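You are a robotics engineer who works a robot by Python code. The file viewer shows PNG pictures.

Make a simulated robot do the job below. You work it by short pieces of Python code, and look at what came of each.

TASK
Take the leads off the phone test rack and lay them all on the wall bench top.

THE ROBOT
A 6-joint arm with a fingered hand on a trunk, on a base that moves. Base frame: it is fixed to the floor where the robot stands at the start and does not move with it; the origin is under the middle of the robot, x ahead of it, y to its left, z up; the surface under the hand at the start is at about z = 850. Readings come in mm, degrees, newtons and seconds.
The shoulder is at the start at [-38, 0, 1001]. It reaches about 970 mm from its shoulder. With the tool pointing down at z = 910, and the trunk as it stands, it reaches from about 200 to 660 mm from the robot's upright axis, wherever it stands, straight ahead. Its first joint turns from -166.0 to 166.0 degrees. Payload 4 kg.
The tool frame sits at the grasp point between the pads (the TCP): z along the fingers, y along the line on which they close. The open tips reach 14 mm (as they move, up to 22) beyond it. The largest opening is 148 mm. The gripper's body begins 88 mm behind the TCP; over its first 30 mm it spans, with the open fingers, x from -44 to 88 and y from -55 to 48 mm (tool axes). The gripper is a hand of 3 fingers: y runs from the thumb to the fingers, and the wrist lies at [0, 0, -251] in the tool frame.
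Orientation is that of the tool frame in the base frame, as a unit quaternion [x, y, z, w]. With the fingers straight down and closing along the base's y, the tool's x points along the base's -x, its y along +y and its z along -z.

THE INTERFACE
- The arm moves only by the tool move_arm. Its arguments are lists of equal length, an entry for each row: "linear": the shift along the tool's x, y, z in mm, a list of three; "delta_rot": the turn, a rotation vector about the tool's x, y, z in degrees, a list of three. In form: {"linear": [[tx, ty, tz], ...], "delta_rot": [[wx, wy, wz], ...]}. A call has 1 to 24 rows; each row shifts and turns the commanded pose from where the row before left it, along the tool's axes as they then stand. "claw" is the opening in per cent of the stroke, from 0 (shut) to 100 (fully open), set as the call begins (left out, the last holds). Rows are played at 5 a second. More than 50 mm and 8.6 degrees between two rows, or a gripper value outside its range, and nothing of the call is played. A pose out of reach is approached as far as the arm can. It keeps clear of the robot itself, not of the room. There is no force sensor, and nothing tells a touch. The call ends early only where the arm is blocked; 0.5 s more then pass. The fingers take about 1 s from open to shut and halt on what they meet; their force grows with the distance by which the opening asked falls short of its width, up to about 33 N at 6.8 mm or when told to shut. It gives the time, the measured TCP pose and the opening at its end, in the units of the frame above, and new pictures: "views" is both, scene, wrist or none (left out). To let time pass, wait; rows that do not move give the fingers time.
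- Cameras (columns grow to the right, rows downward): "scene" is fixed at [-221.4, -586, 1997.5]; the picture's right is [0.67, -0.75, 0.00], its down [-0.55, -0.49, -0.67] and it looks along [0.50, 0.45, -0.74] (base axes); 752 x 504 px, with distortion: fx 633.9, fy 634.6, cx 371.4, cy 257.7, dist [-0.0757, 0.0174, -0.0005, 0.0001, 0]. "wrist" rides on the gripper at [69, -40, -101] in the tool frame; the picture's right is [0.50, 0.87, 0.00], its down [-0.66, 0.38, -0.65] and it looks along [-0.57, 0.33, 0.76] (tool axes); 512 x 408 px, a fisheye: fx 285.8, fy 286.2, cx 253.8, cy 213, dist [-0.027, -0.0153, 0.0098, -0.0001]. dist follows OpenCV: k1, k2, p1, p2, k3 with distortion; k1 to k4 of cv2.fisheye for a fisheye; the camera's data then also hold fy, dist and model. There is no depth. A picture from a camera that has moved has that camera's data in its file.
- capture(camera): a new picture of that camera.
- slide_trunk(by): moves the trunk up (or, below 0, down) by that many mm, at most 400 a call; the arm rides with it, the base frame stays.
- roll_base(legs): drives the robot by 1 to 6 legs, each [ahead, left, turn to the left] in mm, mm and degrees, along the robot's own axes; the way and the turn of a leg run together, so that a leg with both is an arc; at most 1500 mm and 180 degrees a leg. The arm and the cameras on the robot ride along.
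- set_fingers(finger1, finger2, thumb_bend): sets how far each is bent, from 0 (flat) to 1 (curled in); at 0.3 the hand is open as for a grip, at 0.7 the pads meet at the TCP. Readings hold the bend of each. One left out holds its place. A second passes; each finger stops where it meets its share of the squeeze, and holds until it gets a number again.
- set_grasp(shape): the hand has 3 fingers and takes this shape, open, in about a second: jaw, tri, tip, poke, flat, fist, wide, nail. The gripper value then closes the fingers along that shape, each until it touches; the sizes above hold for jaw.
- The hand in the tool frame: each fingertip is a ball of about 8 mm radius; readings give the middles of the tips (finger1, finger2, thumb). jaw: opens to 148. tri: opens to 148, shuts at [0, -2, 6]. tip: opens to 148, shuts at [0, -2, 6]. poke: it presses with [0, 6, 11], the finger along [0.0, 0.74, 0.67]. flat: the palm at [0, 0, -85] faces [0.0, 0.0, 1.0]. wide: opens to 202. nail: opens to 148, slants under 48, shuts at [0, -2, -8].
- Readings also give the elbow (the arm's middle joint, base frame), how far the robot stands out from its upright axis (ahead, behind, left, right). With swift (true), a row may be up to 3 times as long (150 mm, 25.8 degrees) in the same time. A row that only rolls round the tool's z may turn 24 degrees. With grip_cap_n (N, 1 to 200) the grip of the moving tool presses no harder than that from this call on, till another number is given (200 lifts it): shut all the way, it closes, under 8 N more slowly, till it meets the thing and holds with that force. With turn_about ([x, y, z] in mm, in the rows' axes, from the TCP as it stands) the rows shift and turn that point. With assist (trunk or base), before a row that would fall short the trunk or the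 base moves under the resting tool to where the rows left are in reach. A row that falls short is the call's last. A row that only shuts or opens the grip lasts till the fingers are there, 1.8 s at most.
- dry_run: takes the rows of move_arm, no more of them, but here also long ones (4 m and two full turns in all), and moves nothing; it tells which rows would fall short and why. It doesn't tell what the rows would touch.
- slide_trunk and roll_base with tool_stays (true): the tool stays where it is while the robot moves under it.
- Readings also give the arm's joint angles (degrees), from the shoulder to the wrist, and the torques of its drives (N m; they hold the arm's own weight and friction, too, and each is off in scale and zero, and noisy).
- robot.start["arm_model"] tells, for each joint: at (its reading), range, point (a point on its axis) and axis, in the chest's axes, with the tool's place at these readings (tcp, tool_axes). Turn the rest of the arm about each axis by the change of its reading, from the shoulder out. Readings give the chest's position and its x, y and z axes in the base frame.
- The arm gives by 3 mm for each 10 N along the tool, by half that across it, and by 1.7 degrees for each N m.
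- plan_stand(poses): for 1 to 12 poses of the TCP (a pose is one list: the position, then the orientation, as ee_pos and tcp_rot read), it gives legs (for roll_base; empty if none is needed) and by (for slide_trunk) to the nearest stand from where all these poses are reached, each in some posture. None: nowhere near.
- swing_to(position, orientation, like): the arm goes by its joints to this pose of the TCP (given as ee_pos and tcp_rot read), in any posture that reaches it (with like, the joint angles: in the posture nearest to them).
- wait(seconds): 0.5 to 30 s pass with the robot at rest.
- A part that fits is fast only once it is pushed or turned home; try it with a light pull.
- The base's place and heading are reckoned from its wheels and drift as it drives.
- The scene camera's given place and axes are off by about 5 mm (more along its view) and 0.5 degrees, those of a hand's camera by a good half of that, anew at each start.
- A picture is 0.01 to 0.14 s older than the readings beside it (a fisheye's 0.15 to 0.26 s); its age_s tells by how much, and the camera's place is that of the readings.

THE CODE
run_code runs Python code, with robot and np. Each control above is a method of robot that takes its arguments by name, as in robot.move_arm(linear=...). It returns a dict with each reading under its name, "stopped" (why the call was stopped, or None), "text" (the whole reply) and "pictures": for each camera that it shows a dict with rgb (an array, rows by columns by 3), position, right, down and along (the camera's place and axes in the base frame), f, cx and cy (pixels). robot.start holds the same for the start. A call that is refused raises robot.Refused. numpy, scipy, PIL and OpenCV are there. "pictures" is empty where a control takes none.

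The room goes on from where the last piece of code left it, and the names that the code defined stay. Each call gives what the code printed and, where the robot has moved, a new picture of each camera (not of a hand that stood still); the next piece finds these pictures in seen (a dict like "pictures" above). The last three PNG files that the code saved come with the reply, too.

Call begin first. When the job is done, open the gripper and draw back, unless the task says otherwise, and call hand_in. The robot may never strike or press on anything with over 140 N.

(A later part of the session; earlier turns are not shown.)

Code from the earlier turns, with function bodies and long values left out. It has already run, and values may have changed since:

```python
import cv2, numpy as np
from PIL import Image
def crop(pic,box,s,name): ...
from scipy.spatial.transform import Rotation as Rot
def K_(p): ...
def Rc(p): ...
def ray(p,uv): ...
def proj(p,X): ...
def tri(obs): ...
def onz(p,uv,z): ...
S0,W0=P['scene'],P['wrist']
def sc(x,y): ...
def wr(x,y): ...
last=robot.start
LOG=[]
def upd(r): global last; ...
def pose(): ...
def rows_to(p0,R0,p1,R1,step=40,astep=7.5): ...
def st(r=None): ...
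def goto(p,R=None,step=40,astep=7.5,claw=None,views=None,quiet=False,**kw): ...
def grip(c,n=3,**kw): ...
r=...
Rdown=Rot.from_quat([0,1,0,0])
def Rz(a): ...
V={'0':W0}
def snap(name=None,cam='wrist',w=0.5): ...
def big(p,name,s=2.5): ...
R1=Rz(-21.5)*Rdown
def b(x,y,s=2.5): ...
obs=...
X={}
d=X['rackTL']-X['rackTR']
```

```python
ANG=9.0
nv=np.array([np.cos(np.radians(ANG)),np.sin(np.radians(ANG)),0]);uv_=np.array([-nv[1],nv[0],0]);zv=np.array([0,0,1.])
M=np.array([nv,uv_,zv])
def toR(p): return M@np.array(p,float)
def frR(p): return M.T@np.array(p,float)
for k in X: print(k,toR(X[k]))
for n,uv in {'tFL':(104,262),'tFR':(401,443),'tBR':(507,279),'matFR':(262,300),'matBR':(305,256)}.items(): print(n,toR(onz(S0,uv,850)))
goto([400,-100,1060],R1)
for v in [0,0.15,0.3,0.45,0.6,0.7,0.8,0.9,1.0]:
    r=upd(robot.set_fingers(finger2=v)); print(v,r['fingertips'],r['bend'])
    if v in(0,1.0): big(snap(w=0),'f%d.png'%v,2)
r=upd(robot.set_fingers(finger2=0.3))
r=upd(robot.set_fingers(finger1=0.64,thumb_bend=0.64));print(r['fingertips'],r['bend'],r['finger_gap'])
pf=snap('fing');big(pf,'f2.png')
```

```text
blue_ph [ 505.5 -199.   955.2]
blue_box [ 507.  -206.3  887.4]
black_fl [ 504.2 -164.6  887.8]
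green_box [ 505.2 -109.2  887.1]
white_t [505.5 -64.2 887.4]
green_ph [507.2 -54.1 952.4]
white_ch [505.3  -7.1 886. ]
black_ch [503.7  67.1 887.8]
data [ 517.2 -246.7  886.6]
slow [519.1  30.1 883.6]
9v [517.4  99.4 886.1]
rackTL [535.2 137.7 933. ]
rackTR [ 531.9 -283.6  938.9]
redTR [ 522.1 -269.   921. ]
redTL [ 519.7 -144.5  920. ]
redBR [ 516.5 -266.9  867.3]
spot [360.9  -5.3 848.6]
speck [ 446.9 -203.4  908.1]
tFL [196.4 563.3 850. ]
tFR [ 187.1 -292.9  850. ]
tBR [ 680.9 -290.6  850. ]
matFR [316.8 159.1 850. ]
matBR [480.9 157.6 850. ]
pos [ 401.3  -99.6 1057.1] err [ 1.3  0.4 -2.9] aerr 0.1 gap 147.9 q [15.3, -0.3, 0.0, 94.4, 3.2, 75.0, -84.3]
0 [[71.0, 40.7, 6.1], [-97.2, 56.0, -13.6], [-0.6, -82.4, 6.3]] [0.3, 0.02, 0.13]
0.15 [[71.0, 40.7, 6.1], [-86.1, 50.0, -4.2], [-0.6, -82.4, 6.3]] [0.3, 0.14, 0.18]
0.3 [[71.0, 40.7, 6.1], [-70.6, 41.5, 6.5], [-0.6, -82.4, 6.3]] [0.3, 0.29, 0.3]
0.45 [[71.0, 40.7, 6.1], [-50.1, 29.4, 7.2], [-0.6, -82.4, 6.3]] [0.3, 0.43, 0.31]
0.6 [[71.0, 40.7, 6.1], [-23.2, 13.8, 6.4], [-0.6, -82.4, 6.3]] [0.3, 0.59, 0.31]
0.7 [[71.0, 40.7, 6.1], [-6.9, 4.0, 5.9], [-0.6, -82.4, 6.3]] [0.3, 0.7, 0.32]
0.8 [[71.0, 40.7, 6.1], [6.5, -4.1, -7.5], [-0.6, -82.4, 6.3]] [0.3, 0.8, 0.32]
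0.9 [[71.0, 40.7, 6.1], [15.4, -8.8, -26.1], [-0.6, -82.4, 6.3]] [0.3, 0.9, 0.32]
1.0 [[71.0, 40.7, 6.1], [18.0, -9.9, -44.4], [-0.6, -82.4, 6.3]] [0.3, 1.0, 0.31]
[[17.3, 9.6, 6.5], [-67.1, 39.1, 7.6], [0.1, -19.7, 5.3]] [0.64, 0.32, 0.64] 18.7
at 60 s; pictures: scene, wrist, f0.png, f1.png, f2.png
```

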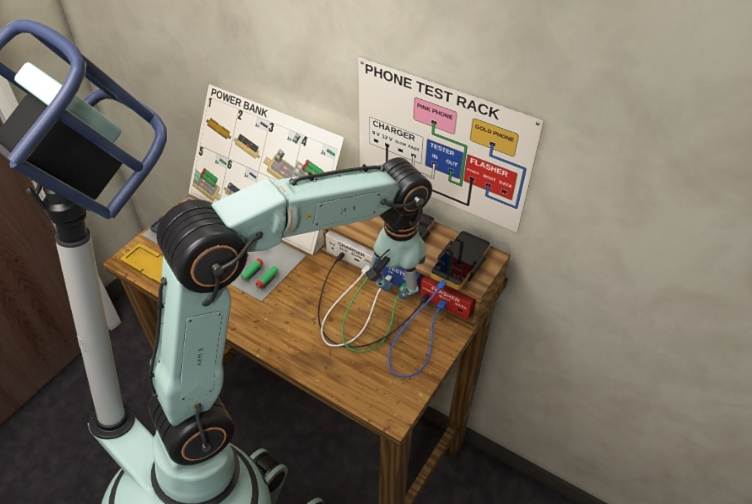

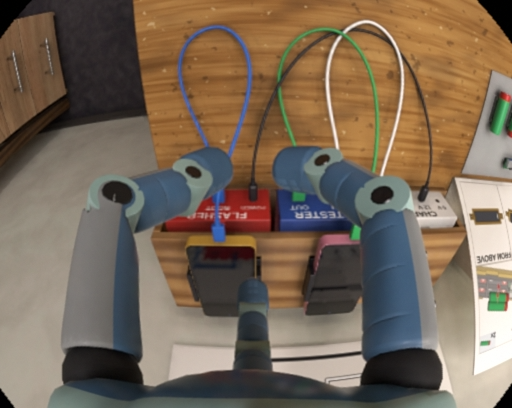

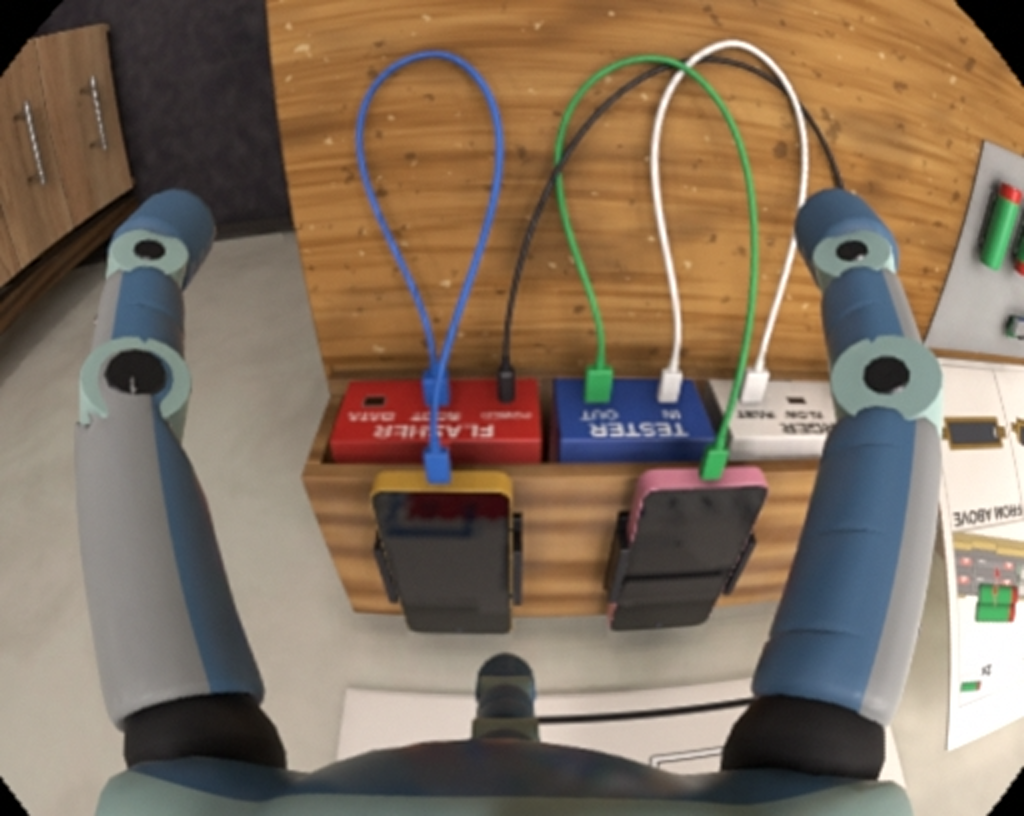

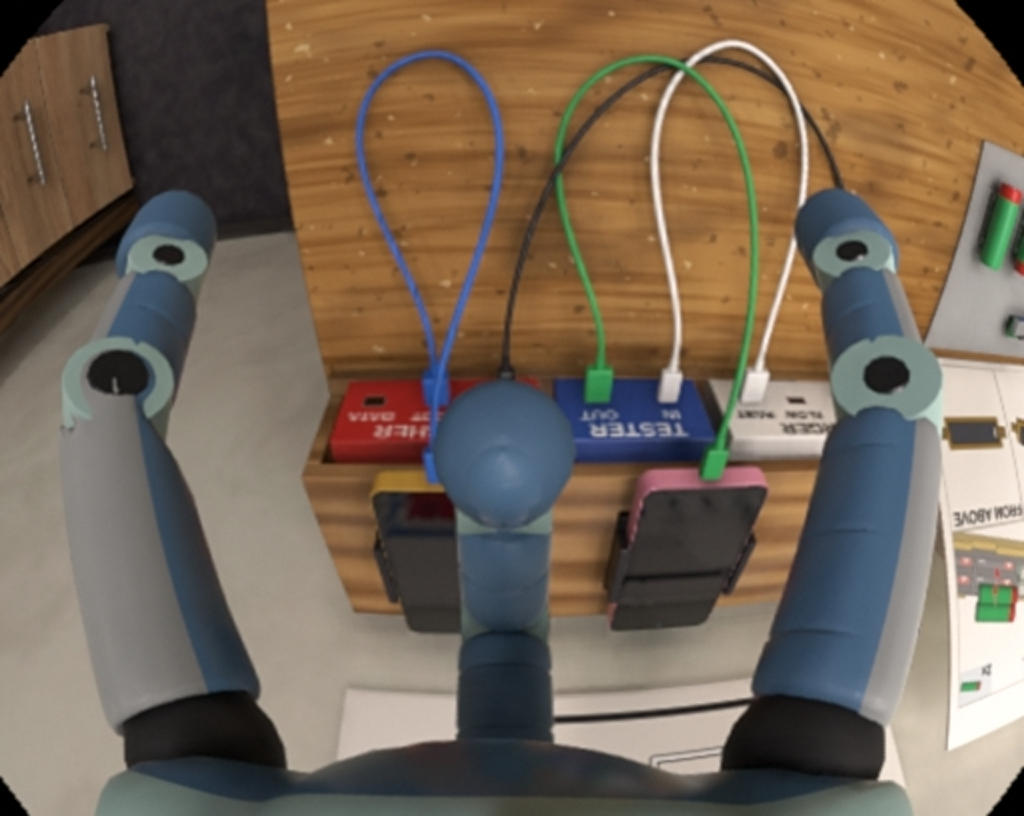

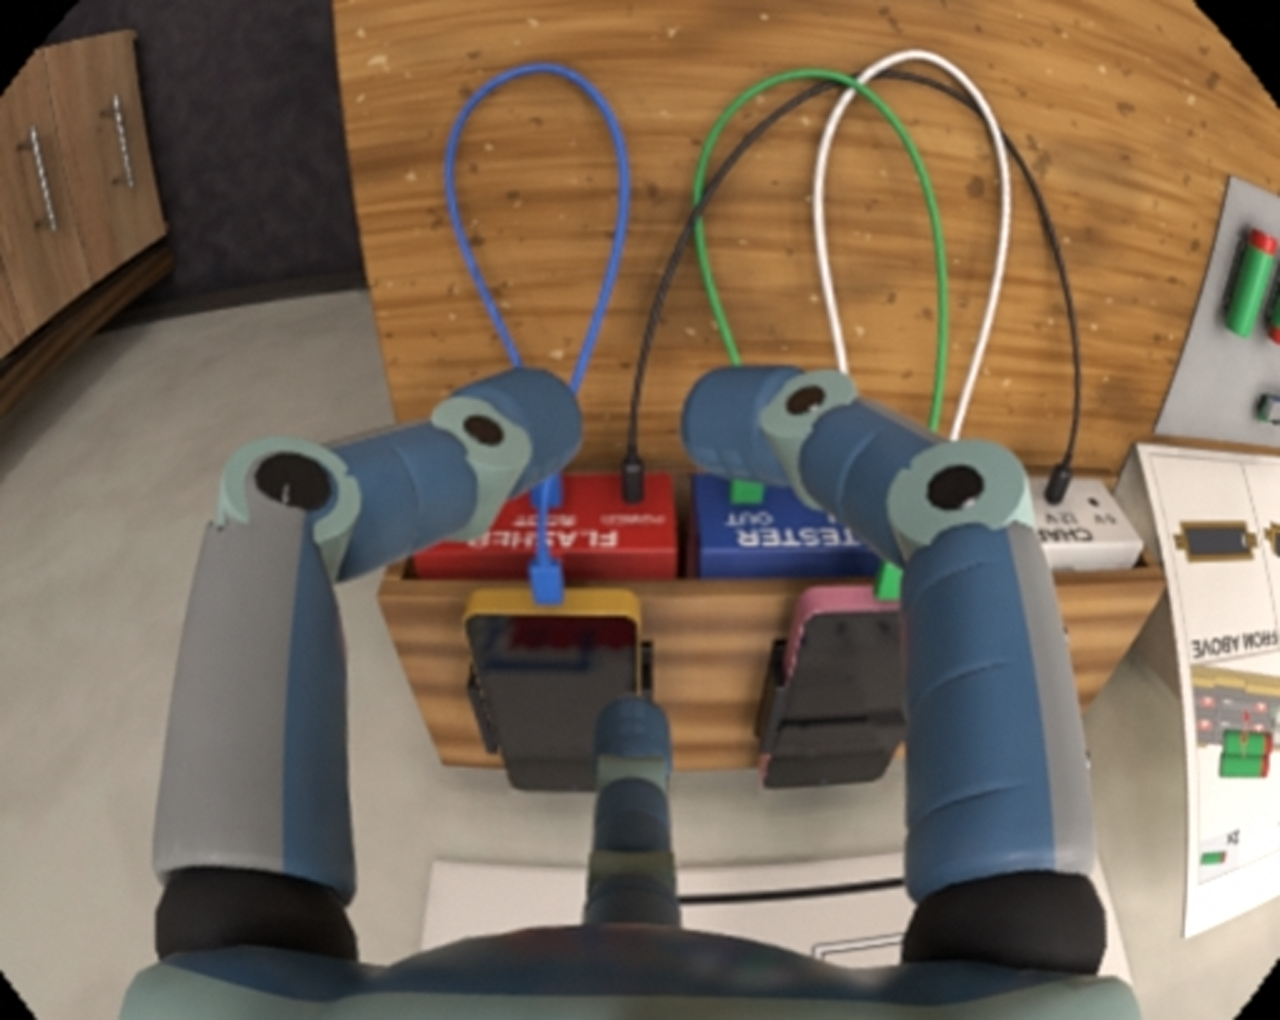

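```python
def tool_ray(p,uv):
    t,R=p['tcp']; return R.inv().apply(p['position']-t),R.inv().apply(ray(p,uv))
def on_finger(p,uv,rad,off):
    o,d=tool_ray(p,uv); rad=np.array(rad,float); nn=np.cross([0,0,1],rad); 
    if nn@o<0: nn=-nn
    s=(off-nn@o)/(nn@d); q=o+s*d; return round(q@rad,1),round(q[2],1),round(s,1)
f1=[.866,.5,0];th=[0,-1,0]
for off in (8,10):
    print('f1 PIP',on_finger(pf,b(955,487),f1,off),'DIP',on_finger(pf,b(805,400),f1,off),'th PIP',on_finger(pf,b(290,483),th,off),'DIP',on_finger(pf,b(483,430),th,off))
    p=V['2'];print('open f1 PIP',on_finger(p,b(1108,468),f1,off),'DIP',on_finger(p,b(1065,313),f1,off))
print('base',on_finger(pf,b(1000,900),f1,0),on_finger(pf,b(255,900),th,0))
t,R=pf['tcp']
for tp in last['fingertips']: print((proj(pf,t+R.apply(tp))+.5)*2.5)
for uv in [(582,415),(683,415)]: print(tool_ray(pf,b(*uv)))
V['f']=pf
ob={'gold_rearL':{'1':(752,818),'2':(492,811),'f':(612,790)},'gold_rearR':{'2':(360,803),'f':(512,787)},
'gold_frontTopL':{'1':(785,620),'2':(425,613),'f':(628,617)},'pink_frontTopR':{'2':(645,612),'3':(318,634),'f':(812,612)},
'pink_rearL':{'2':(780,810),'3':(530,825),'f':(878,778)},
'rack_rearR':{'1':(514,795),'f':(441,764)},
'signFR':{'3':(880,420),'f':(1138,445)},
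'blue_ph':{'1':(694,578),'2':(326,572),'f':(546,582)},
'black_fl':{'1':(769,457),'2':(452,455),'f':(632,479)},
'black_ch':{'3':(714,476),'2':(993,456),'f':(1059,484)},
}
for k,o in ob.items():
    x,e=tri([(V[v],b(*uv)) for v,uv in o.items()]); print(k,toR(x),e)
```

```text
f1 PIP (np.float64(47.8), np.float64(-39.0), np.float64(86.8)) DIP (np.float64(34.2), np.float64(-8.3), np.float64(110.7)) th PIP (np.float64(51.3), np.float64(-40.6), np.float64(85.9)) DIP (np.float64(30.8), np.float64(-14.5), np.float64(105.6))
open f1 PIP (np.float64(66.7), np.float64(-46.0), np.float64(87.5)) DIP (np.float64(78.5), np.float64(-13.7), np.float64(114.6))
f1 PIP (np.float64(47.5), np.float64(-41.1), np.float64(83.9)) DIP (np.float64(34.3), np.float64(-11.5), np.float64(107.0)) th PIP (np.float64(50.9), np.float64(-42.7), np.float64(82.9)) DIP (np.float64(31.1), np.float64(-17.5), np.float64(102.0))
open f1 PIP (np.float64(65.8), np.float64(-47.8), np.float64(84.6)) DIP (np.float64(77.2), np.float64(-16.6), np.float64(110.9))
base (np.float64(37.8), np.float64(-84.2), np.float64(69.6)) (np.float64(39.6), np.float64(-85.0), np.float64(69.2))
[724.  427.9]
[637.6 720.2]
[542.3 428.5]
(array([  67.1,  -39. , -101.6]), array([-0.5,  0.2,  0.9]))
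(array([  67.1,  -39. , -101.6]), array([-0.4,  0.3,  0.9]))
gold_rearL [ 657.6 -167.2  966.2] [3.9, 4.6, 7.4]
gold_rearR [ 664.3 -235.   963.1] [0.5, 0.4]
gold_frontTopL [ 525.4 -165.8  955.2] [0.7, 0.8, 0.5]
pink_frontTopR [525.6 -86.9 954.3] [1.1, 1.3, 0.4]
pink_rearL [667.7 -19.4 961. ] [1.1, 0.4, 0.8]
rack_rearR [ 665.5 -280.3  948.9] [0.2, 0.2]
signFR [496.2 146.7 854.6] [0.2, 0.2]
blue_ph [ 504.5 -198.8  955.5] [0.4, 0.4, 0.3]
black_fl [ 503.1 -164.6  888.3] [0.4, 0.5, 0.2]
black_ch [504.6  67.8 886.3] [0.3, 0.8, 0.5]
at 60 s; pictures: none, as the robot has not moved
```

```python
E1=np.array([-np.sqrt(3)/2,.5,0]);E3=np.array([0,0,1.]);E2=np.cross(E3,E1)
Ht=np.array([E1,E2,E3]).T
def RB(theta=30,yaw=0):
    t=np.radians(theta); n=Rz(yaw).apply(nv)
    e1=-np.cos(t)*n-np.sin(t)*zv; e3=np.sin(t)*n-np.cos(t)*zv
    return Rot.from_matrix(np.array([e1,np.cross(e3,e1),e3]).T@Ht.T)
PP=-8.5*E1+6*E3   # pinch point in the tool frame
def pin(): 
    t,R=pose(); return toR(t+R.apply(PP))
def gp(pr,R=None,**kw):
    R=pose()[1] if R is None else R
    q=kw.pop('quiet',False)
    r=goto(frR(pr)-R.apply(PP),R,quiet=True,**kw)
    if not q: print('pinch',pin(),'err',pin()-np.array(pr),'aerr %.1f'%np.degrees((pose()[1].inv()*R).magnitude()),'q',r['joint angles'],'tq',r['joint torques'])
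    return r
def fingers(**k):
    r=upd(robot.set_fingers(**k)); T=np.array(r['fingertips'])
    print('bend',r['bend'],'tips(e1,e2,e3)',(T@Ht).tolist().__repr__()[:0],np.round(T@Ht,1).tolist(),'pinch gap %.1f'%(np.linalg.norm(T[0]-T[2])-16)); return r
fingers(finger1=0.6,thumb_bend=0.6,finger2=1.0)
p0,R0=pose()
goto(p0,R0*Rz(90)); goto(p0,RB(0))
Rg=RB(30)
p0,R0=pose()
for tgt in [[505,-199,955],[505,-206,887],[440,-199,865],[505,67,887],[505,-54,955],[380,0,865],[250,-200,865]]:
    L,D=rows_to(p0,R0,frR(tgt)-Rg.apply(PP),Rg); d=robot.dry_run(linear=L,delta_rot=D); print(tgt,d['text'][:300])
```

```text
bend [0.6, 0.68, 0.6] tips(e1,e2,e3)  [[-13.4, -22.4, 6.7], [12.5, 0.6, 4.4], [-13.9, 22.1, 6.8]] pinch gap 28.5
pos [ 399.   -99.5 1059.2] err [-2.1  0.3  2.2] aerr 0.2 gap 25.1 q [15.1, -0.8, 0.0, 94.8, 2.9, 75.0, 5.9]
pos [ 401.3  -99.6 1056.2] err [ 0.2  0.2 -0.8] aerr 0.2 gap 25.1 q [15.2, -0.5, 0.0, 94.9, 3.2, 74.5, 95.4]
[505, -199, 955] every row is in reach
fingertips at the last pose, as now bent (base frame): [[538.0, -140.0, 958.0], [515.0, -121.0, 1007.0], [525.0, -102.0, 961.0]]
[505, -206, 887] every row is in reach
fingertips at the last pose, as now bent (base frame): [[539.0, -147.0, 890.0], [516.0, -128.0, 939.0], [526.0, -109.0, 893.0]]
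[440, -199, 865] every row is in reach
fingertips at the last pose, as now bent (base frame): [[473.0, -150.0, 868.0], [450.0, -131.0, 917.0], [461.0, -112.0, 871.0]]
[505, 67, 887] every row is in reach
fingertips at the last pose, as now bent (base frame): [[495.0, 123.0, 890.0], [472.0, 142.0, 939.0], [483.0, 161.0, 893.0]]
[505, -54, 955] every row is in reach
fingertips at the last pose, as now bent (base frame): [[515.0, 3.0, 958.0], [492.0, 22.0, 1007.0], [502.0, 41.0, 961.0]]
[380, 0, 865] every row is in reach
fingertips at the last pose, as now bent (base frame): [[382.0, 37.0, 868.0], [359.0, 56.0, 917.0], [370.0, 75.0, 871.0]]
[250, -200, 865] would fall short: row 7 (row 7: joint 3 at its end (1 is at the shoulder); short by 11.0 mm and 1.0 degrees; no clear posture reaches the last pose from here; it does with the base 71.0 mm ahead and 71.0 to the left; it does with the tool turned by [12.0, -6.0, 6.0] degrees about the base axes; with
at 67 s; pictures: scene, wrist
```

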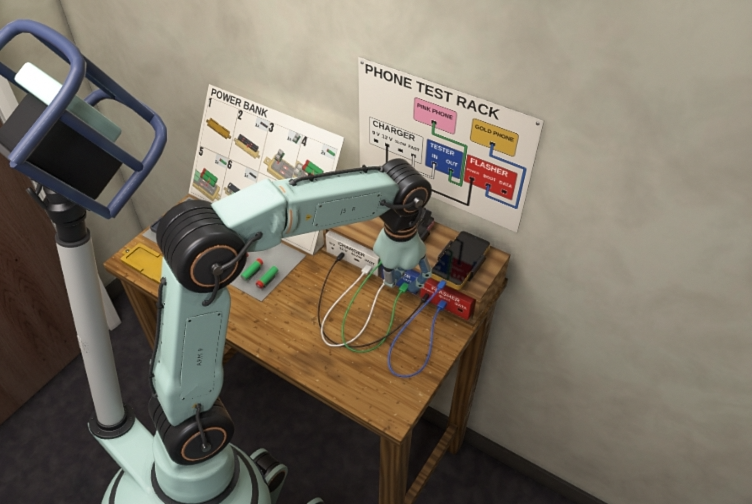

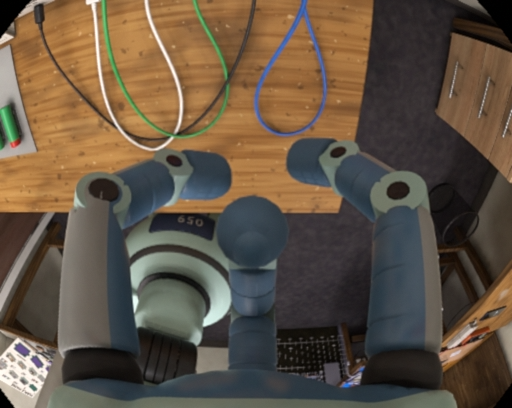

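```python
fingers(finger1=0.3,thumb_bend=0.3,finger2=0.3)
goto([380,-150,1200],RB(0))
def Rax(ax,a): return Rot.from_rotvec(np.array(ax,float)*a,degrees=True)
goto([380,-150,1200],RB(-20)); big(snap('r1'),'r1.png',2)
goto([380,-150,1200],Rz(60)*RB(-20)); big(snap('r2'),'r2.png',2)
goto([380,-150,1200],RB(-20))
goto([380,-150,1200],Rz(-55)*RB(-20)); big(snap('r3'),'r3.png',2)
```

```text
bend [0.31, 0.62, 0.32] tips(e1,e2,e3)  [[-39.5, -69.1, 7.6], [26.4, 0.3, 1.3], [-40.5, 70.7, 6.5]] pinch gap 123.9
pos [ 377.1 -148.5 1202.3] err [-2.9  1.5  2.3] aerr 0.2 gap 127.0 q [24.9, -0.3, 0.0, 71.3, 4.7, 98.5, 87.2]
pos [ 380.  -150.8 1198.7] err [ 0.  -0.8 -1.3] aerr 4.4 gap 127.0 q [19.5, 10.7, 0.0, 57.2, -4.5, 115.0, 90.3]
pos [ 380.3 -149.9 1198.9] err [ 0.3  0.1 -1.1] aerr 0.5 gap 127.0 q [11.2, 1.1, 0.0, 71.4, -17.8, 99.8, 37.1]
pos [ 379.  -150.5 1199.8] err [-1.  -0.5 -0.2] aerr 16.2 gap 127.0 q [16.0, 10.6, 0.0, 58.0, -10.8, 115.0, 75.4]
pos [ 379.2 -149.2 1196.5] err [-0.8  0.8 -3.5] aerr 67.7 gap 127.0 q [16.7, 11.0, 0.0, 57.8, -9.5, 115.3, 78.5]
at 76 s; pictures: scene, wrist, r1.png, r2.png, r3.png
```

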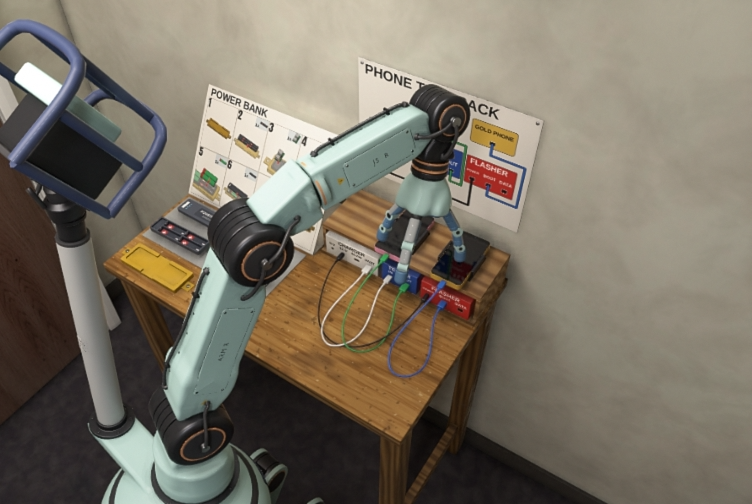

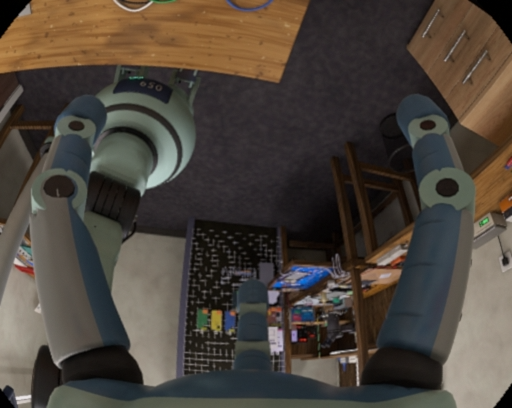

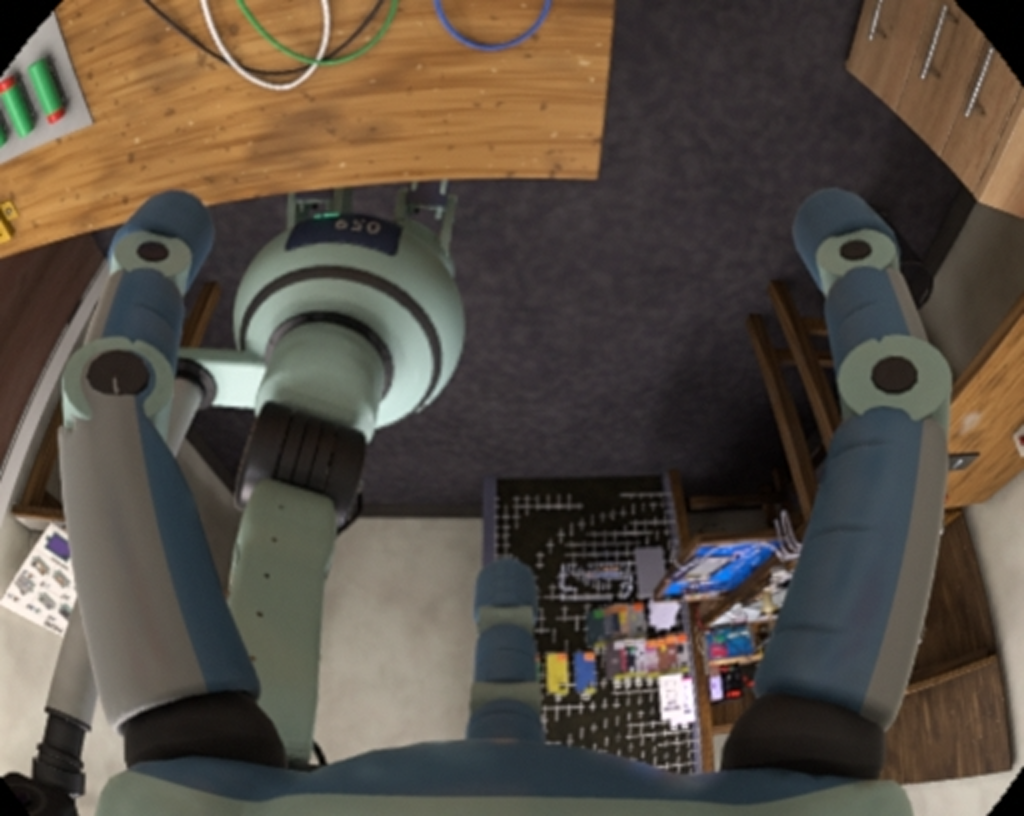

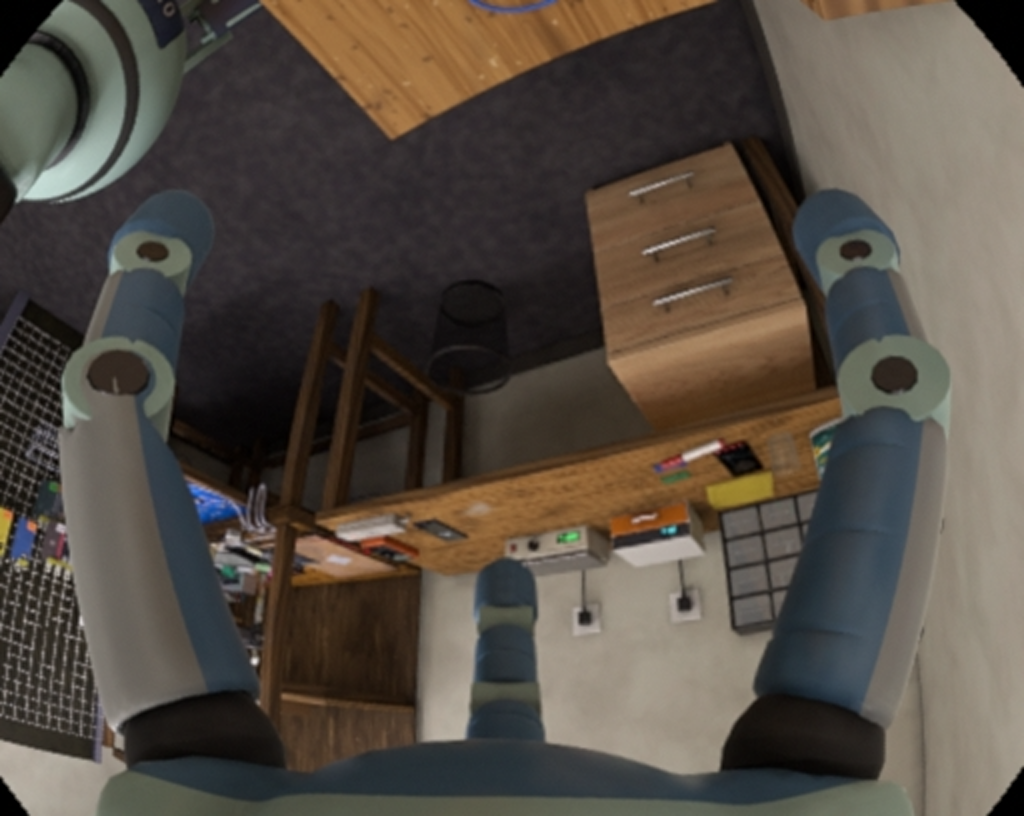

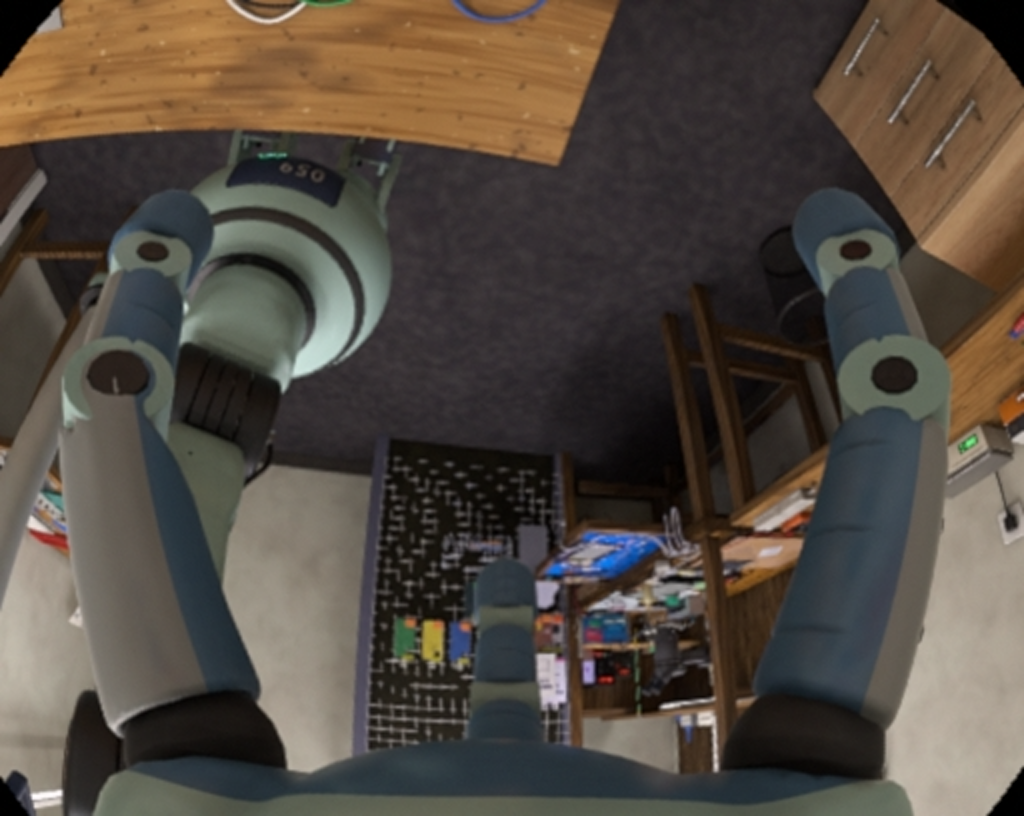

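```python
goto([380,-150,1200],RB(5))
goto([380,-150,1200],Rz(-55)*RB(0))
goto([380,-150,1200],Rz(-55)*RB(-18)); p=snap('r4'); Image.fromarray(cv2.resize(p['rgb'][::-1,::-1],None,fx=2.5,fy=2.5,interpolation=cv2.INTER_CUBIC)).save('r4.png')
goto([380,-150,1200],Rz(-55)*RB(0))
goto([400,-130,1100],RB(10))
fingers(finger1=0.6,thumb_bend=0.6,finger2=1.0)
gp([480,-199,1010],Rg)
gp([490,-199,985],Rg)
p=snap('h1');big(p,'h1.png');print(last['fingertips'])
```

```text
pos [ 380.4 -151.6 1200.6] err [ 0.4 -1.6  0.6] aerr 0.6 gap 127.0 q [26.9, -2.8, 0.0, 74.8, 7.4, 93.6, 85.8]
pos [ 380.1 -147.9 1199.2] err [ 0.1  2.1 -0.8] aerr 0.2 gap 127.0 q [24.9, 0.2, 0.0, 70.7, 4.9, 98.6, 142.1]
pos [ 379.3 -150.1 1198.4] err [-0.7 -0.1 -1.6] aerr 3.2 gap 127.0 q [28.3, 10.7, 0.0, 57.9, 10.8, 115.2, 140.8]
pos [ 380.9 -150.6 1201.3] err [ 0.9 -0.6  1.3] aerr 0.4 gap 127.0 q [25.3, 0.4, 0.0, 70.5, 5.1, 98.6, 141.8]
pos [ 398.1 -128.6 1099. ] err [-1.9  1.4 -1. ] aerr 0.4 gap 127.0 q [23.0, -5.6, 0.0, 95.3, 9.9, 71.8, 86.2]
bend [0.59, 0.7, 0.6] tips(e1,e2,e3)  [[-14.5, -23.9, 6.8], [9.3, 0.1, 3.7], [-13.9, 24.1, 6.9]] pinch gap 31.9
pinch [ 479.8 -200.3 1011.3] err [-0.2 -1.3  1.3] aerr 0.2 q [22.2, 0.8, 0.0, 107.3, 31.0, 38.6, 69.5] tq [0.81, -14.7, 0.2, -7.11, 0.22, -0.42, 0.12]
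pinch [ 490.8 -199.1  983.2] err [ 0.8 -0.1 -1.8] aerr 0.2 q [20.7, 3.6, 0.0, 108.0, 31.6, 34.9, 69.0] tq [0.69, -15.39, 0.24, -6.95, 0.47, -0.52, -0.03]
[[22.8, 13.6, 6.0], [17.8, -11.5, -46.2], [-0.2, -19.5, 0.3]]
at 88 s; pictures: scene, wrist, r4.png, h1.png
```

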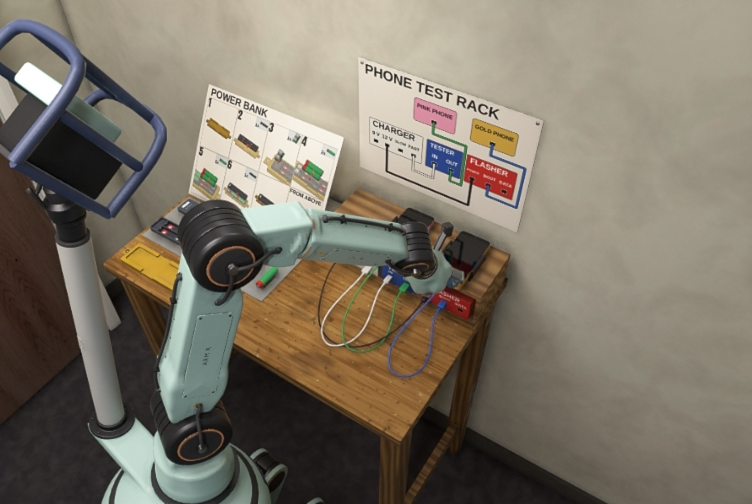

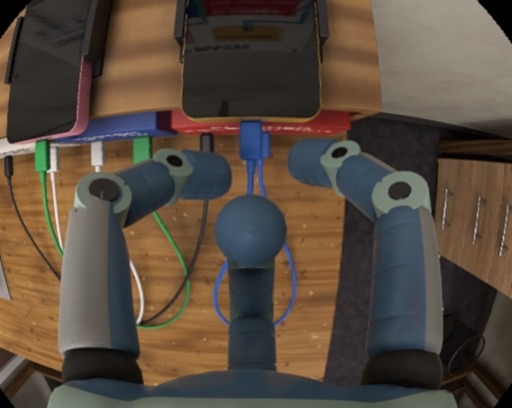

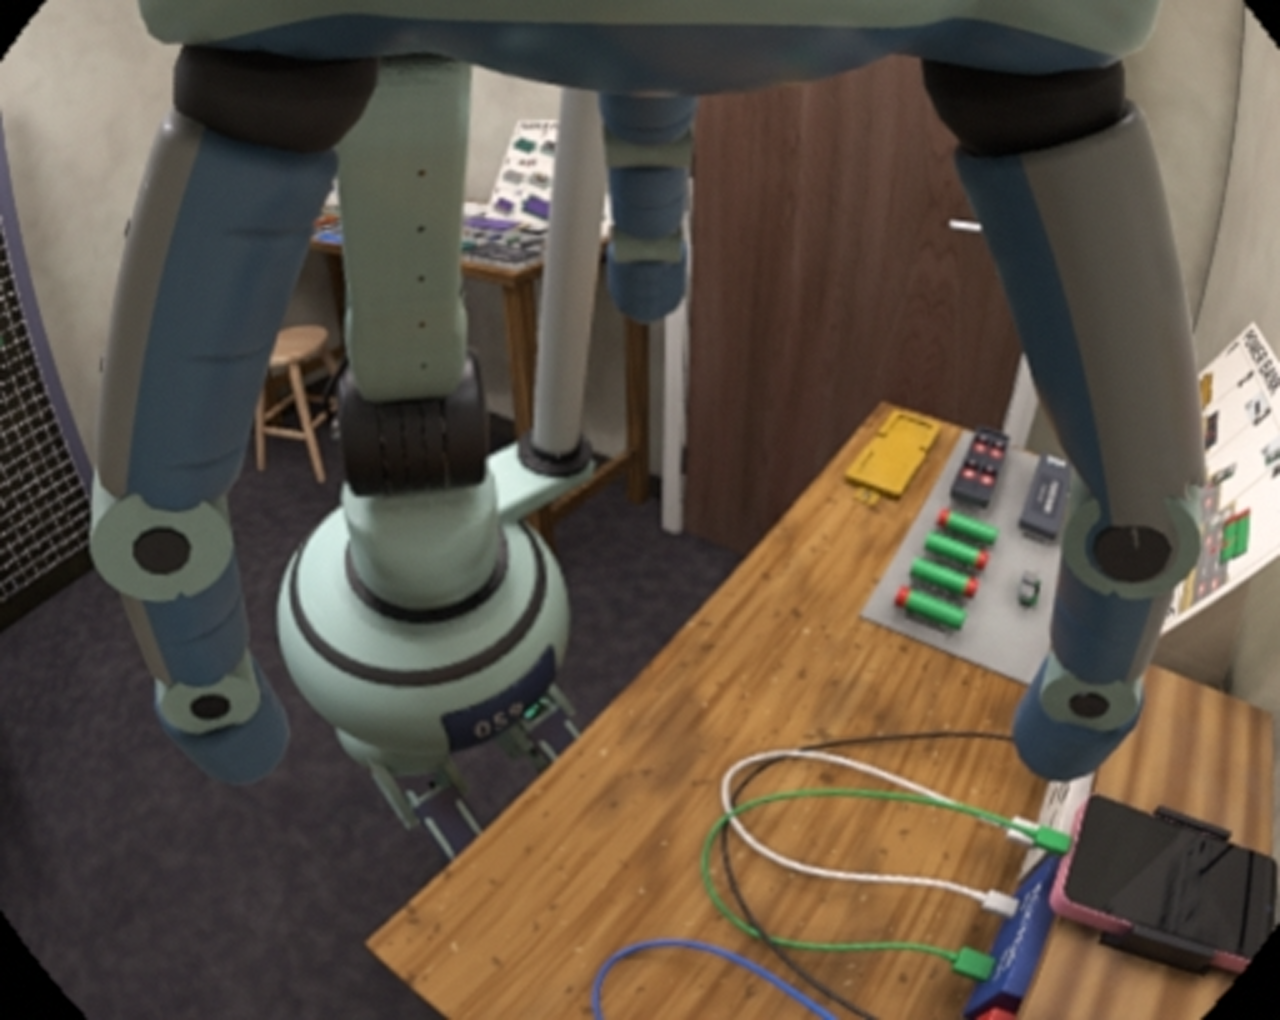

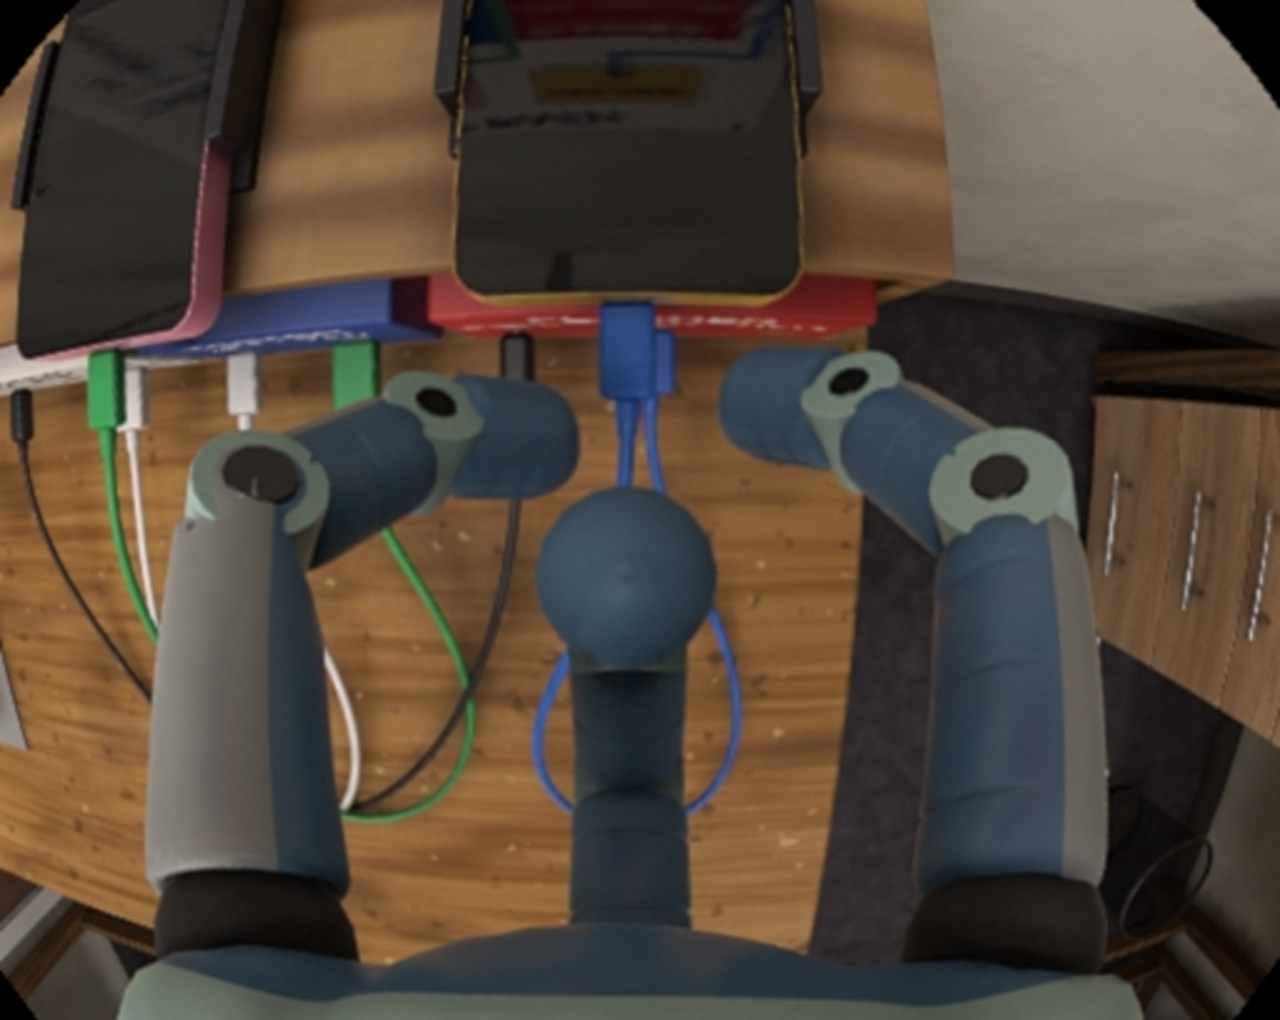

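```python
gp([480,-199,1000],Rg)
for k in [dict(thumb_bend=0.6),dict(thumb_bend=0.55),dict(finger1=0.6,thumb_bend=0.6),dict(finger1=0.66,thumb_bend=0.66),dict(finger1=0.7,thumb_bend=0.7),dict(finger1=0.74,thumb_bend=0.74)]:
    print(k); fingers(**k)
big(snap(),'a.png',2)
fingers(finger1=0.6,thumb_bend=0.6)
upd(robot.wait(seconds=1));print(np.array(last['fingertips'])@Ht)
```

```text
pinch [ 478.6 -198.4  998.8] err [-1.4  0.6 -1.2] aerr 0.3 q [21.5, 1.2, 0.0, 108.6, 31.2, 36.6, 69.2] tq [1.34, -14.14, 0.25, -7.24, 0.26, -0.31, 0.06]
{'thumb_bend': 0.6}
bend [0.6, 1.0, 0.61] tips(e1,e2,e3)  [[-12.9, -23.2, 6.0], [-21.2, 1.1, -46.2], [-9.6, 17.0, 0.3]] pinch gap 24.7
{'thumb_bend': 0.55}
bend [0.6, 1.0, 0.41] tips(e1,e2,e3)  [[-12.9, -23.2, 6.0], [-21.2, 1.1, -46.2], [-14.0, 24.1, 1.6]] pinch gap 31.5
{'finger1': 0.6, 'thumb_bend': 0.6}
bend [0.6, 1.0, 0.61] tips(e1,e2,e3)  [[-12.9, -23.2, 6.0], [-21.2, 1.1, -46.2], [-9.8, 15.9, -0.9]] pinch gap 23.9
{'finger1': 0.66, 'thumb_bend': 0.66}
bend [0.66, 1.0, 0.68] tips(e1,e2,e3)  [[-7.5, -13.2, 6.3], [-21.2, 1.1, -46.2], [-4.6, 7.5, 0.9]] pinch gap 5.6
{'finger1': 0.7, 'thumb_bend': 0.7}
bend [0.68, 1.0, 0.73] tips(e1,e2,e3)  [[-5.3, -8.8, 6.9], [-21.2, 1.1, -46.2], [-1.5, 2.6, 1.5]] pinch gap -2.8
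{'finger1': 0.74, 'thumb_bend': 0.74}
bend [0.69, 1.0, 0.74] tips(e1,e2,e3)  [[-3.8, -9.9, 5.5], [-21.2, 1.1, -46.2], [-0.3, 1.3, 0.4]] pinch gap -3.2
bend [0.6, 1.0, 0.62] tips(e1,e2,e3)  [[-12.4, -21.8, 6.1], [-21.2, 1.1, -46.2], [-10.2, 16.6, -0.3]] pinch gap 23.1
[[-12.4 -21.8   6.1]
 [-21.2   1.1 -46.2]
 [-10.2  16.6  -0.3]]
at 96 s; pictures: scene, wrist, a.png
```

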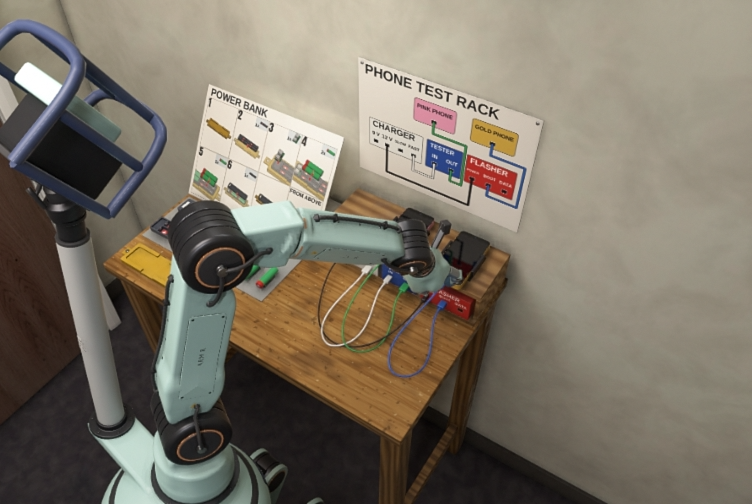

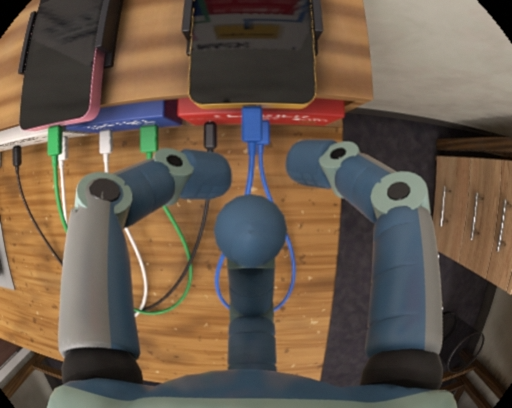

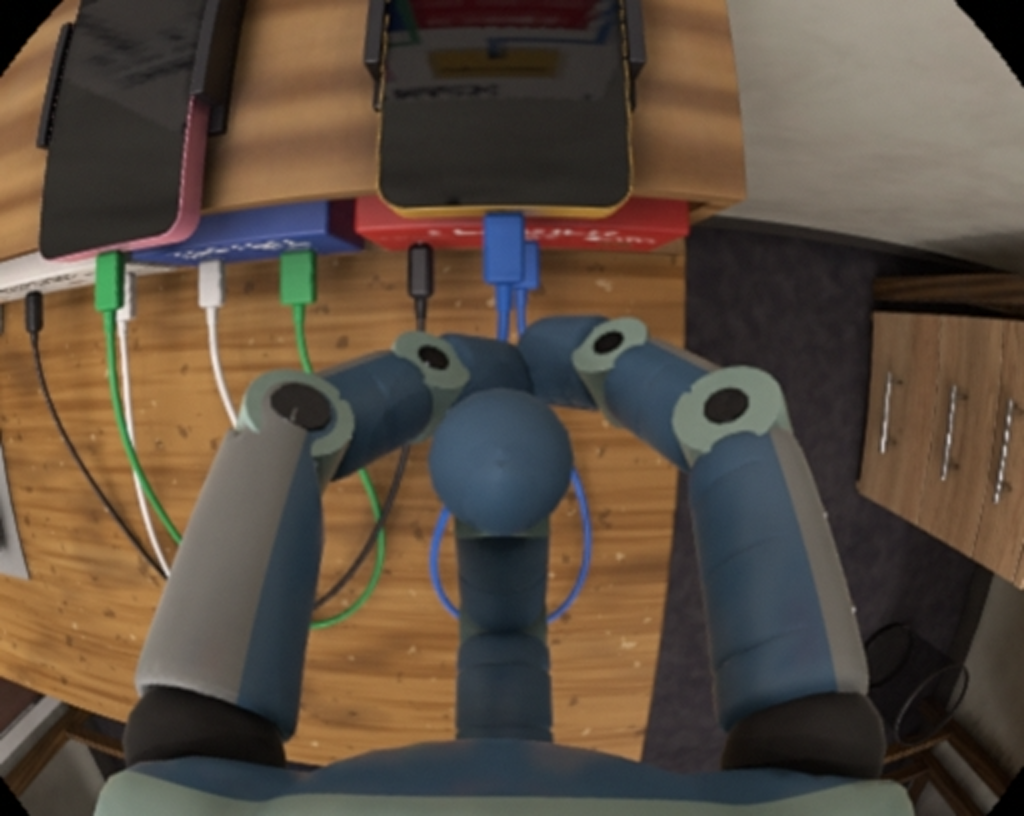

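```python
gp([440,-180,1030],Rg)
fingers(finger1=0.45,thumb_bend=0.45,finger2=0.45); upd(robot.wait(seconds=1.5))
E1=np.array([0,-1.,0]);E2=np.cross(E3,E1);Ht=np.array([E1,E2,E3]).T
PP=-8.5*E1+6*E3
def fingers(w=0,**k):
    r=upd(robot.set_fingers(**k))
    if w: r=upd(robot.wait(seconds=w))
    tips(); return r
def tips():
    T=np.array(last['fingertips']); t,R=pose()
    print('bend',last['bend'],'tips(e1,e2,e3)',np.round(T@Ht,1).tolist(),'gap12 %.1f'%(np.linalg.norm(T[0]-T[1])-16),'mid',toR(t+R.apply((T[0]+T[1])/2)))
Rg=RB(30)
print((pose()[1].inv()*Rg).as_rotvec(degrees=True))
gp([440,-180,1030],Rg)
fingers(thumb_bend=1.0,w=1.5)
for v in [0.6,0.64,0.68,0.72,0.6]:
    fingers(finger1=v,finger2=v,w=.5)
    if v==.68: big(snap(),'a.png',2)
```

```text
pinch [ 440.9 -179.7 1032.9] err [0.9 0.3 2.9] aerr 0.4 q [23.0, -6.4, 0.0, 112.6, 30.7, 40.8, 69.9] tq [-0.17, -11.11, 0.27, -7.4, 0.26, -0.39, 0.06]
bend [0.45, 0.67, 0.45] tips(e1,e2,e3)  [[-27.1, -46.2, 5.9], [19.8, -0.3, -2.0], [-22.0, 36.9, 1.4]] pinch gap 67.5
[  -0.2   -0.3 -120.1]
pinch [ 439.4 -181.5 1028.9] err [-0.6 -1.5 -1.1] aerr 0.2 q [22.8, -6.4, 0.0, 113.1, 30.2, 40.1, -49.7] tq [0.42, -12.04, 0.19, -6.43, 0.15, -0.44, 0.06]
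bend [0.45, 0.45, 1.0] tips(e1,e2,e3) [[-26.5, 46.6, 5.9], [-27.0, -46.1, 6.2], [-29.1, -0.7, -39.5]] gap12 76.7 mid [ 455.1 -181.3 1037.9]
bend [0.6, 0.6, 1.0] tips(e1,e2,e3) [[-14.1, 23.0, 5.9], [-13.7, -23.7, 6.1], [-28.2, -0.7, -38.3]] gap12 30.7 mid [ 444.  -181.8 1031.5]
bend [0.64, 0.64, 1.0] tips(e1,e2,e3) [[-10.4, 16.0, 6.7], [-10.8, -16.5, 5.9], [-28.2, 0.1, -37.5]] gap12 16.5 mid [ 441.2 -181.7 1029.6]
bend [0.68, 0.68, 1.0] tips(e1,e2,e3) [[-5.9, 9.7, 6.2], [-5.4, -9.5, 6.4], [-28.4, -0.1, -38.7]] gap12 3.2 mid [ 437.  -181.3 1027.2]
bend [0.71, 0.71, 1.0] tips(e1,e2,e3) [[-2.8, 7.5, 5.6], [-3.0, -7.0, 4.9], [-29.2, 0.3, -38.3]] gap12 -1.5 mid [ 434.  -181.1 1026.7]
bend [0.6, 0.6, 1.0] tips(e1,e2,e3) [[-13.2, 23.0, 5.8], [-13.3, -23.2, 6.0], [-28.7, 0.5, -37.8]] gap12 30.2 mid [ 443.3 -181.5 1031.3]
at 114 s; pictures: scene, wrist, a.png
```

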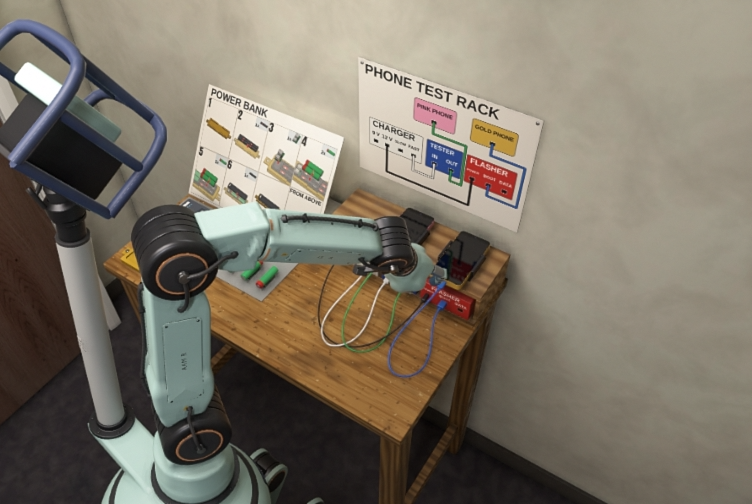

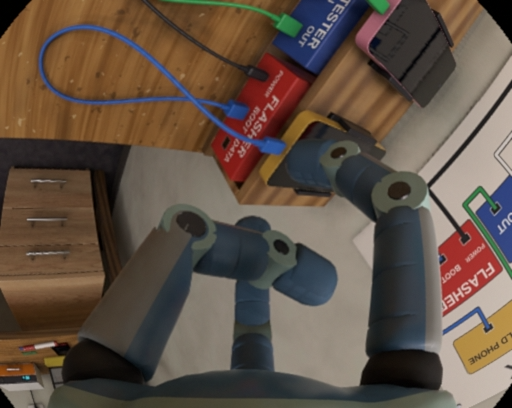

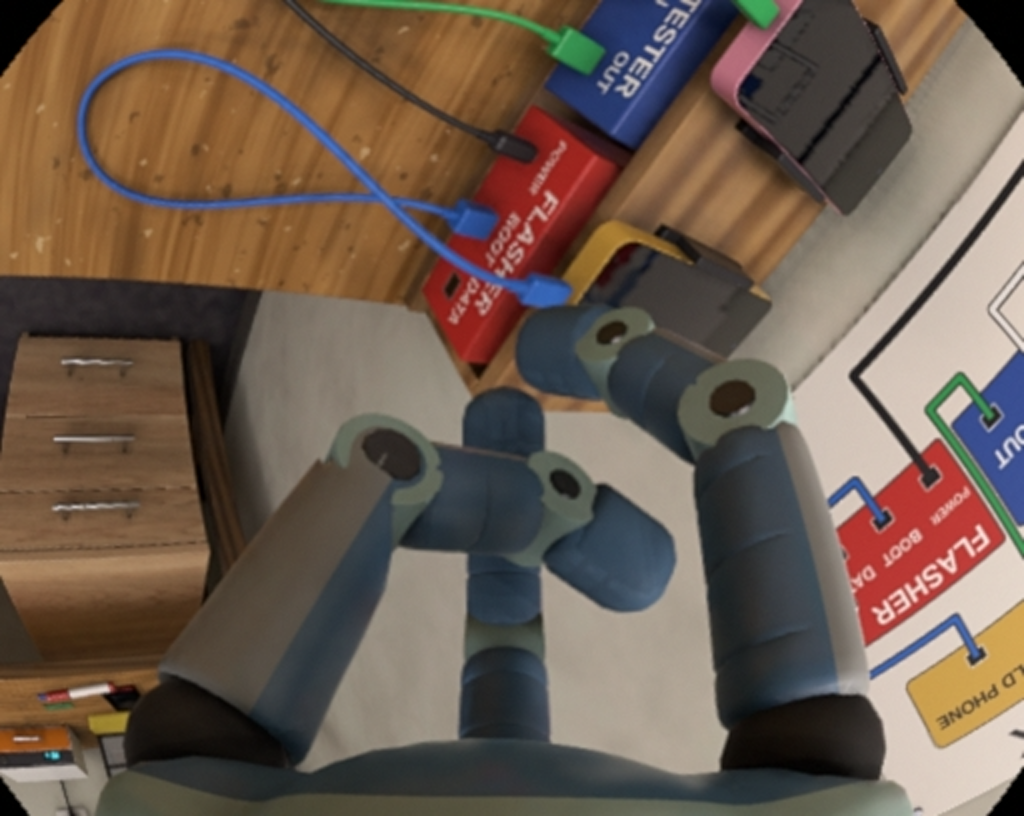

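```python
def zoom(p,c,half=60,s=6,marks=()):
    c=np.round(c).astype(int); x0=int(np.clip(c[0]-half,0,p['rgb'].shape[1]-2*half)); y0=int(np.clip(c[1]-half,0,p['rgb'].shape[0]-2*half))
    im=cv2.resize(p['rgb'][y0:y0+2*half,x0:x0+2*half],None,fx=s,fy=s,interpolation=cv2.INTER_CUBIC)
    for m,col in marks:
        q=(np.array(m)-[x0,y0]+.5)*s-.5; cv2.drawMarker(im,(int(round(q[0])),int(round(q[1]))),col,cv2.MARKER_CROSS,10,1)
    return im,(x0,y0)
gp([470,-225,1000],Rg); big(snap('o1'),'o1.png')
gp([450,-100,1000],Rg); big(snap('o2'),'o2.png')
gp([450,10,990],Rg); big(snap('o3'),'o3.png')
```

```text
pinch [ 471.1 -224.2 1000.5] err [1.1 0.8 0.5] aerr 0.4 q [25.6, 2.6, 0.0, 106.8, 33.9, 39.6, -55.7] tq [0.1, -15.29, 0.05, -6.49, 0.43, -0.48, -0.02]
pinch [451.7 -99.2 997.6] err [ 1.7  0.8 -2.4] aerr 0.3 q [8.8, -8.3, 0.0, 120.3, 21.1, 29.1, -33.1] tq [0.55, -10.54, 0.21, -6.7, 0.21, -0.53, 0.05]
pinch [449.7  10.9 990.8] err [-0.3  0.9  0.8] aerr 0.3 q [-11.6, -9.9, 0.0, 123.6, -7.8, 25.5, 8.1] tq [0.29, -11.12, -0.14, -6.33, -0.09, -0.67, 0.06]
at 118 s; pictures: scene, wrist, o1.png, o2.png, o3.png
```

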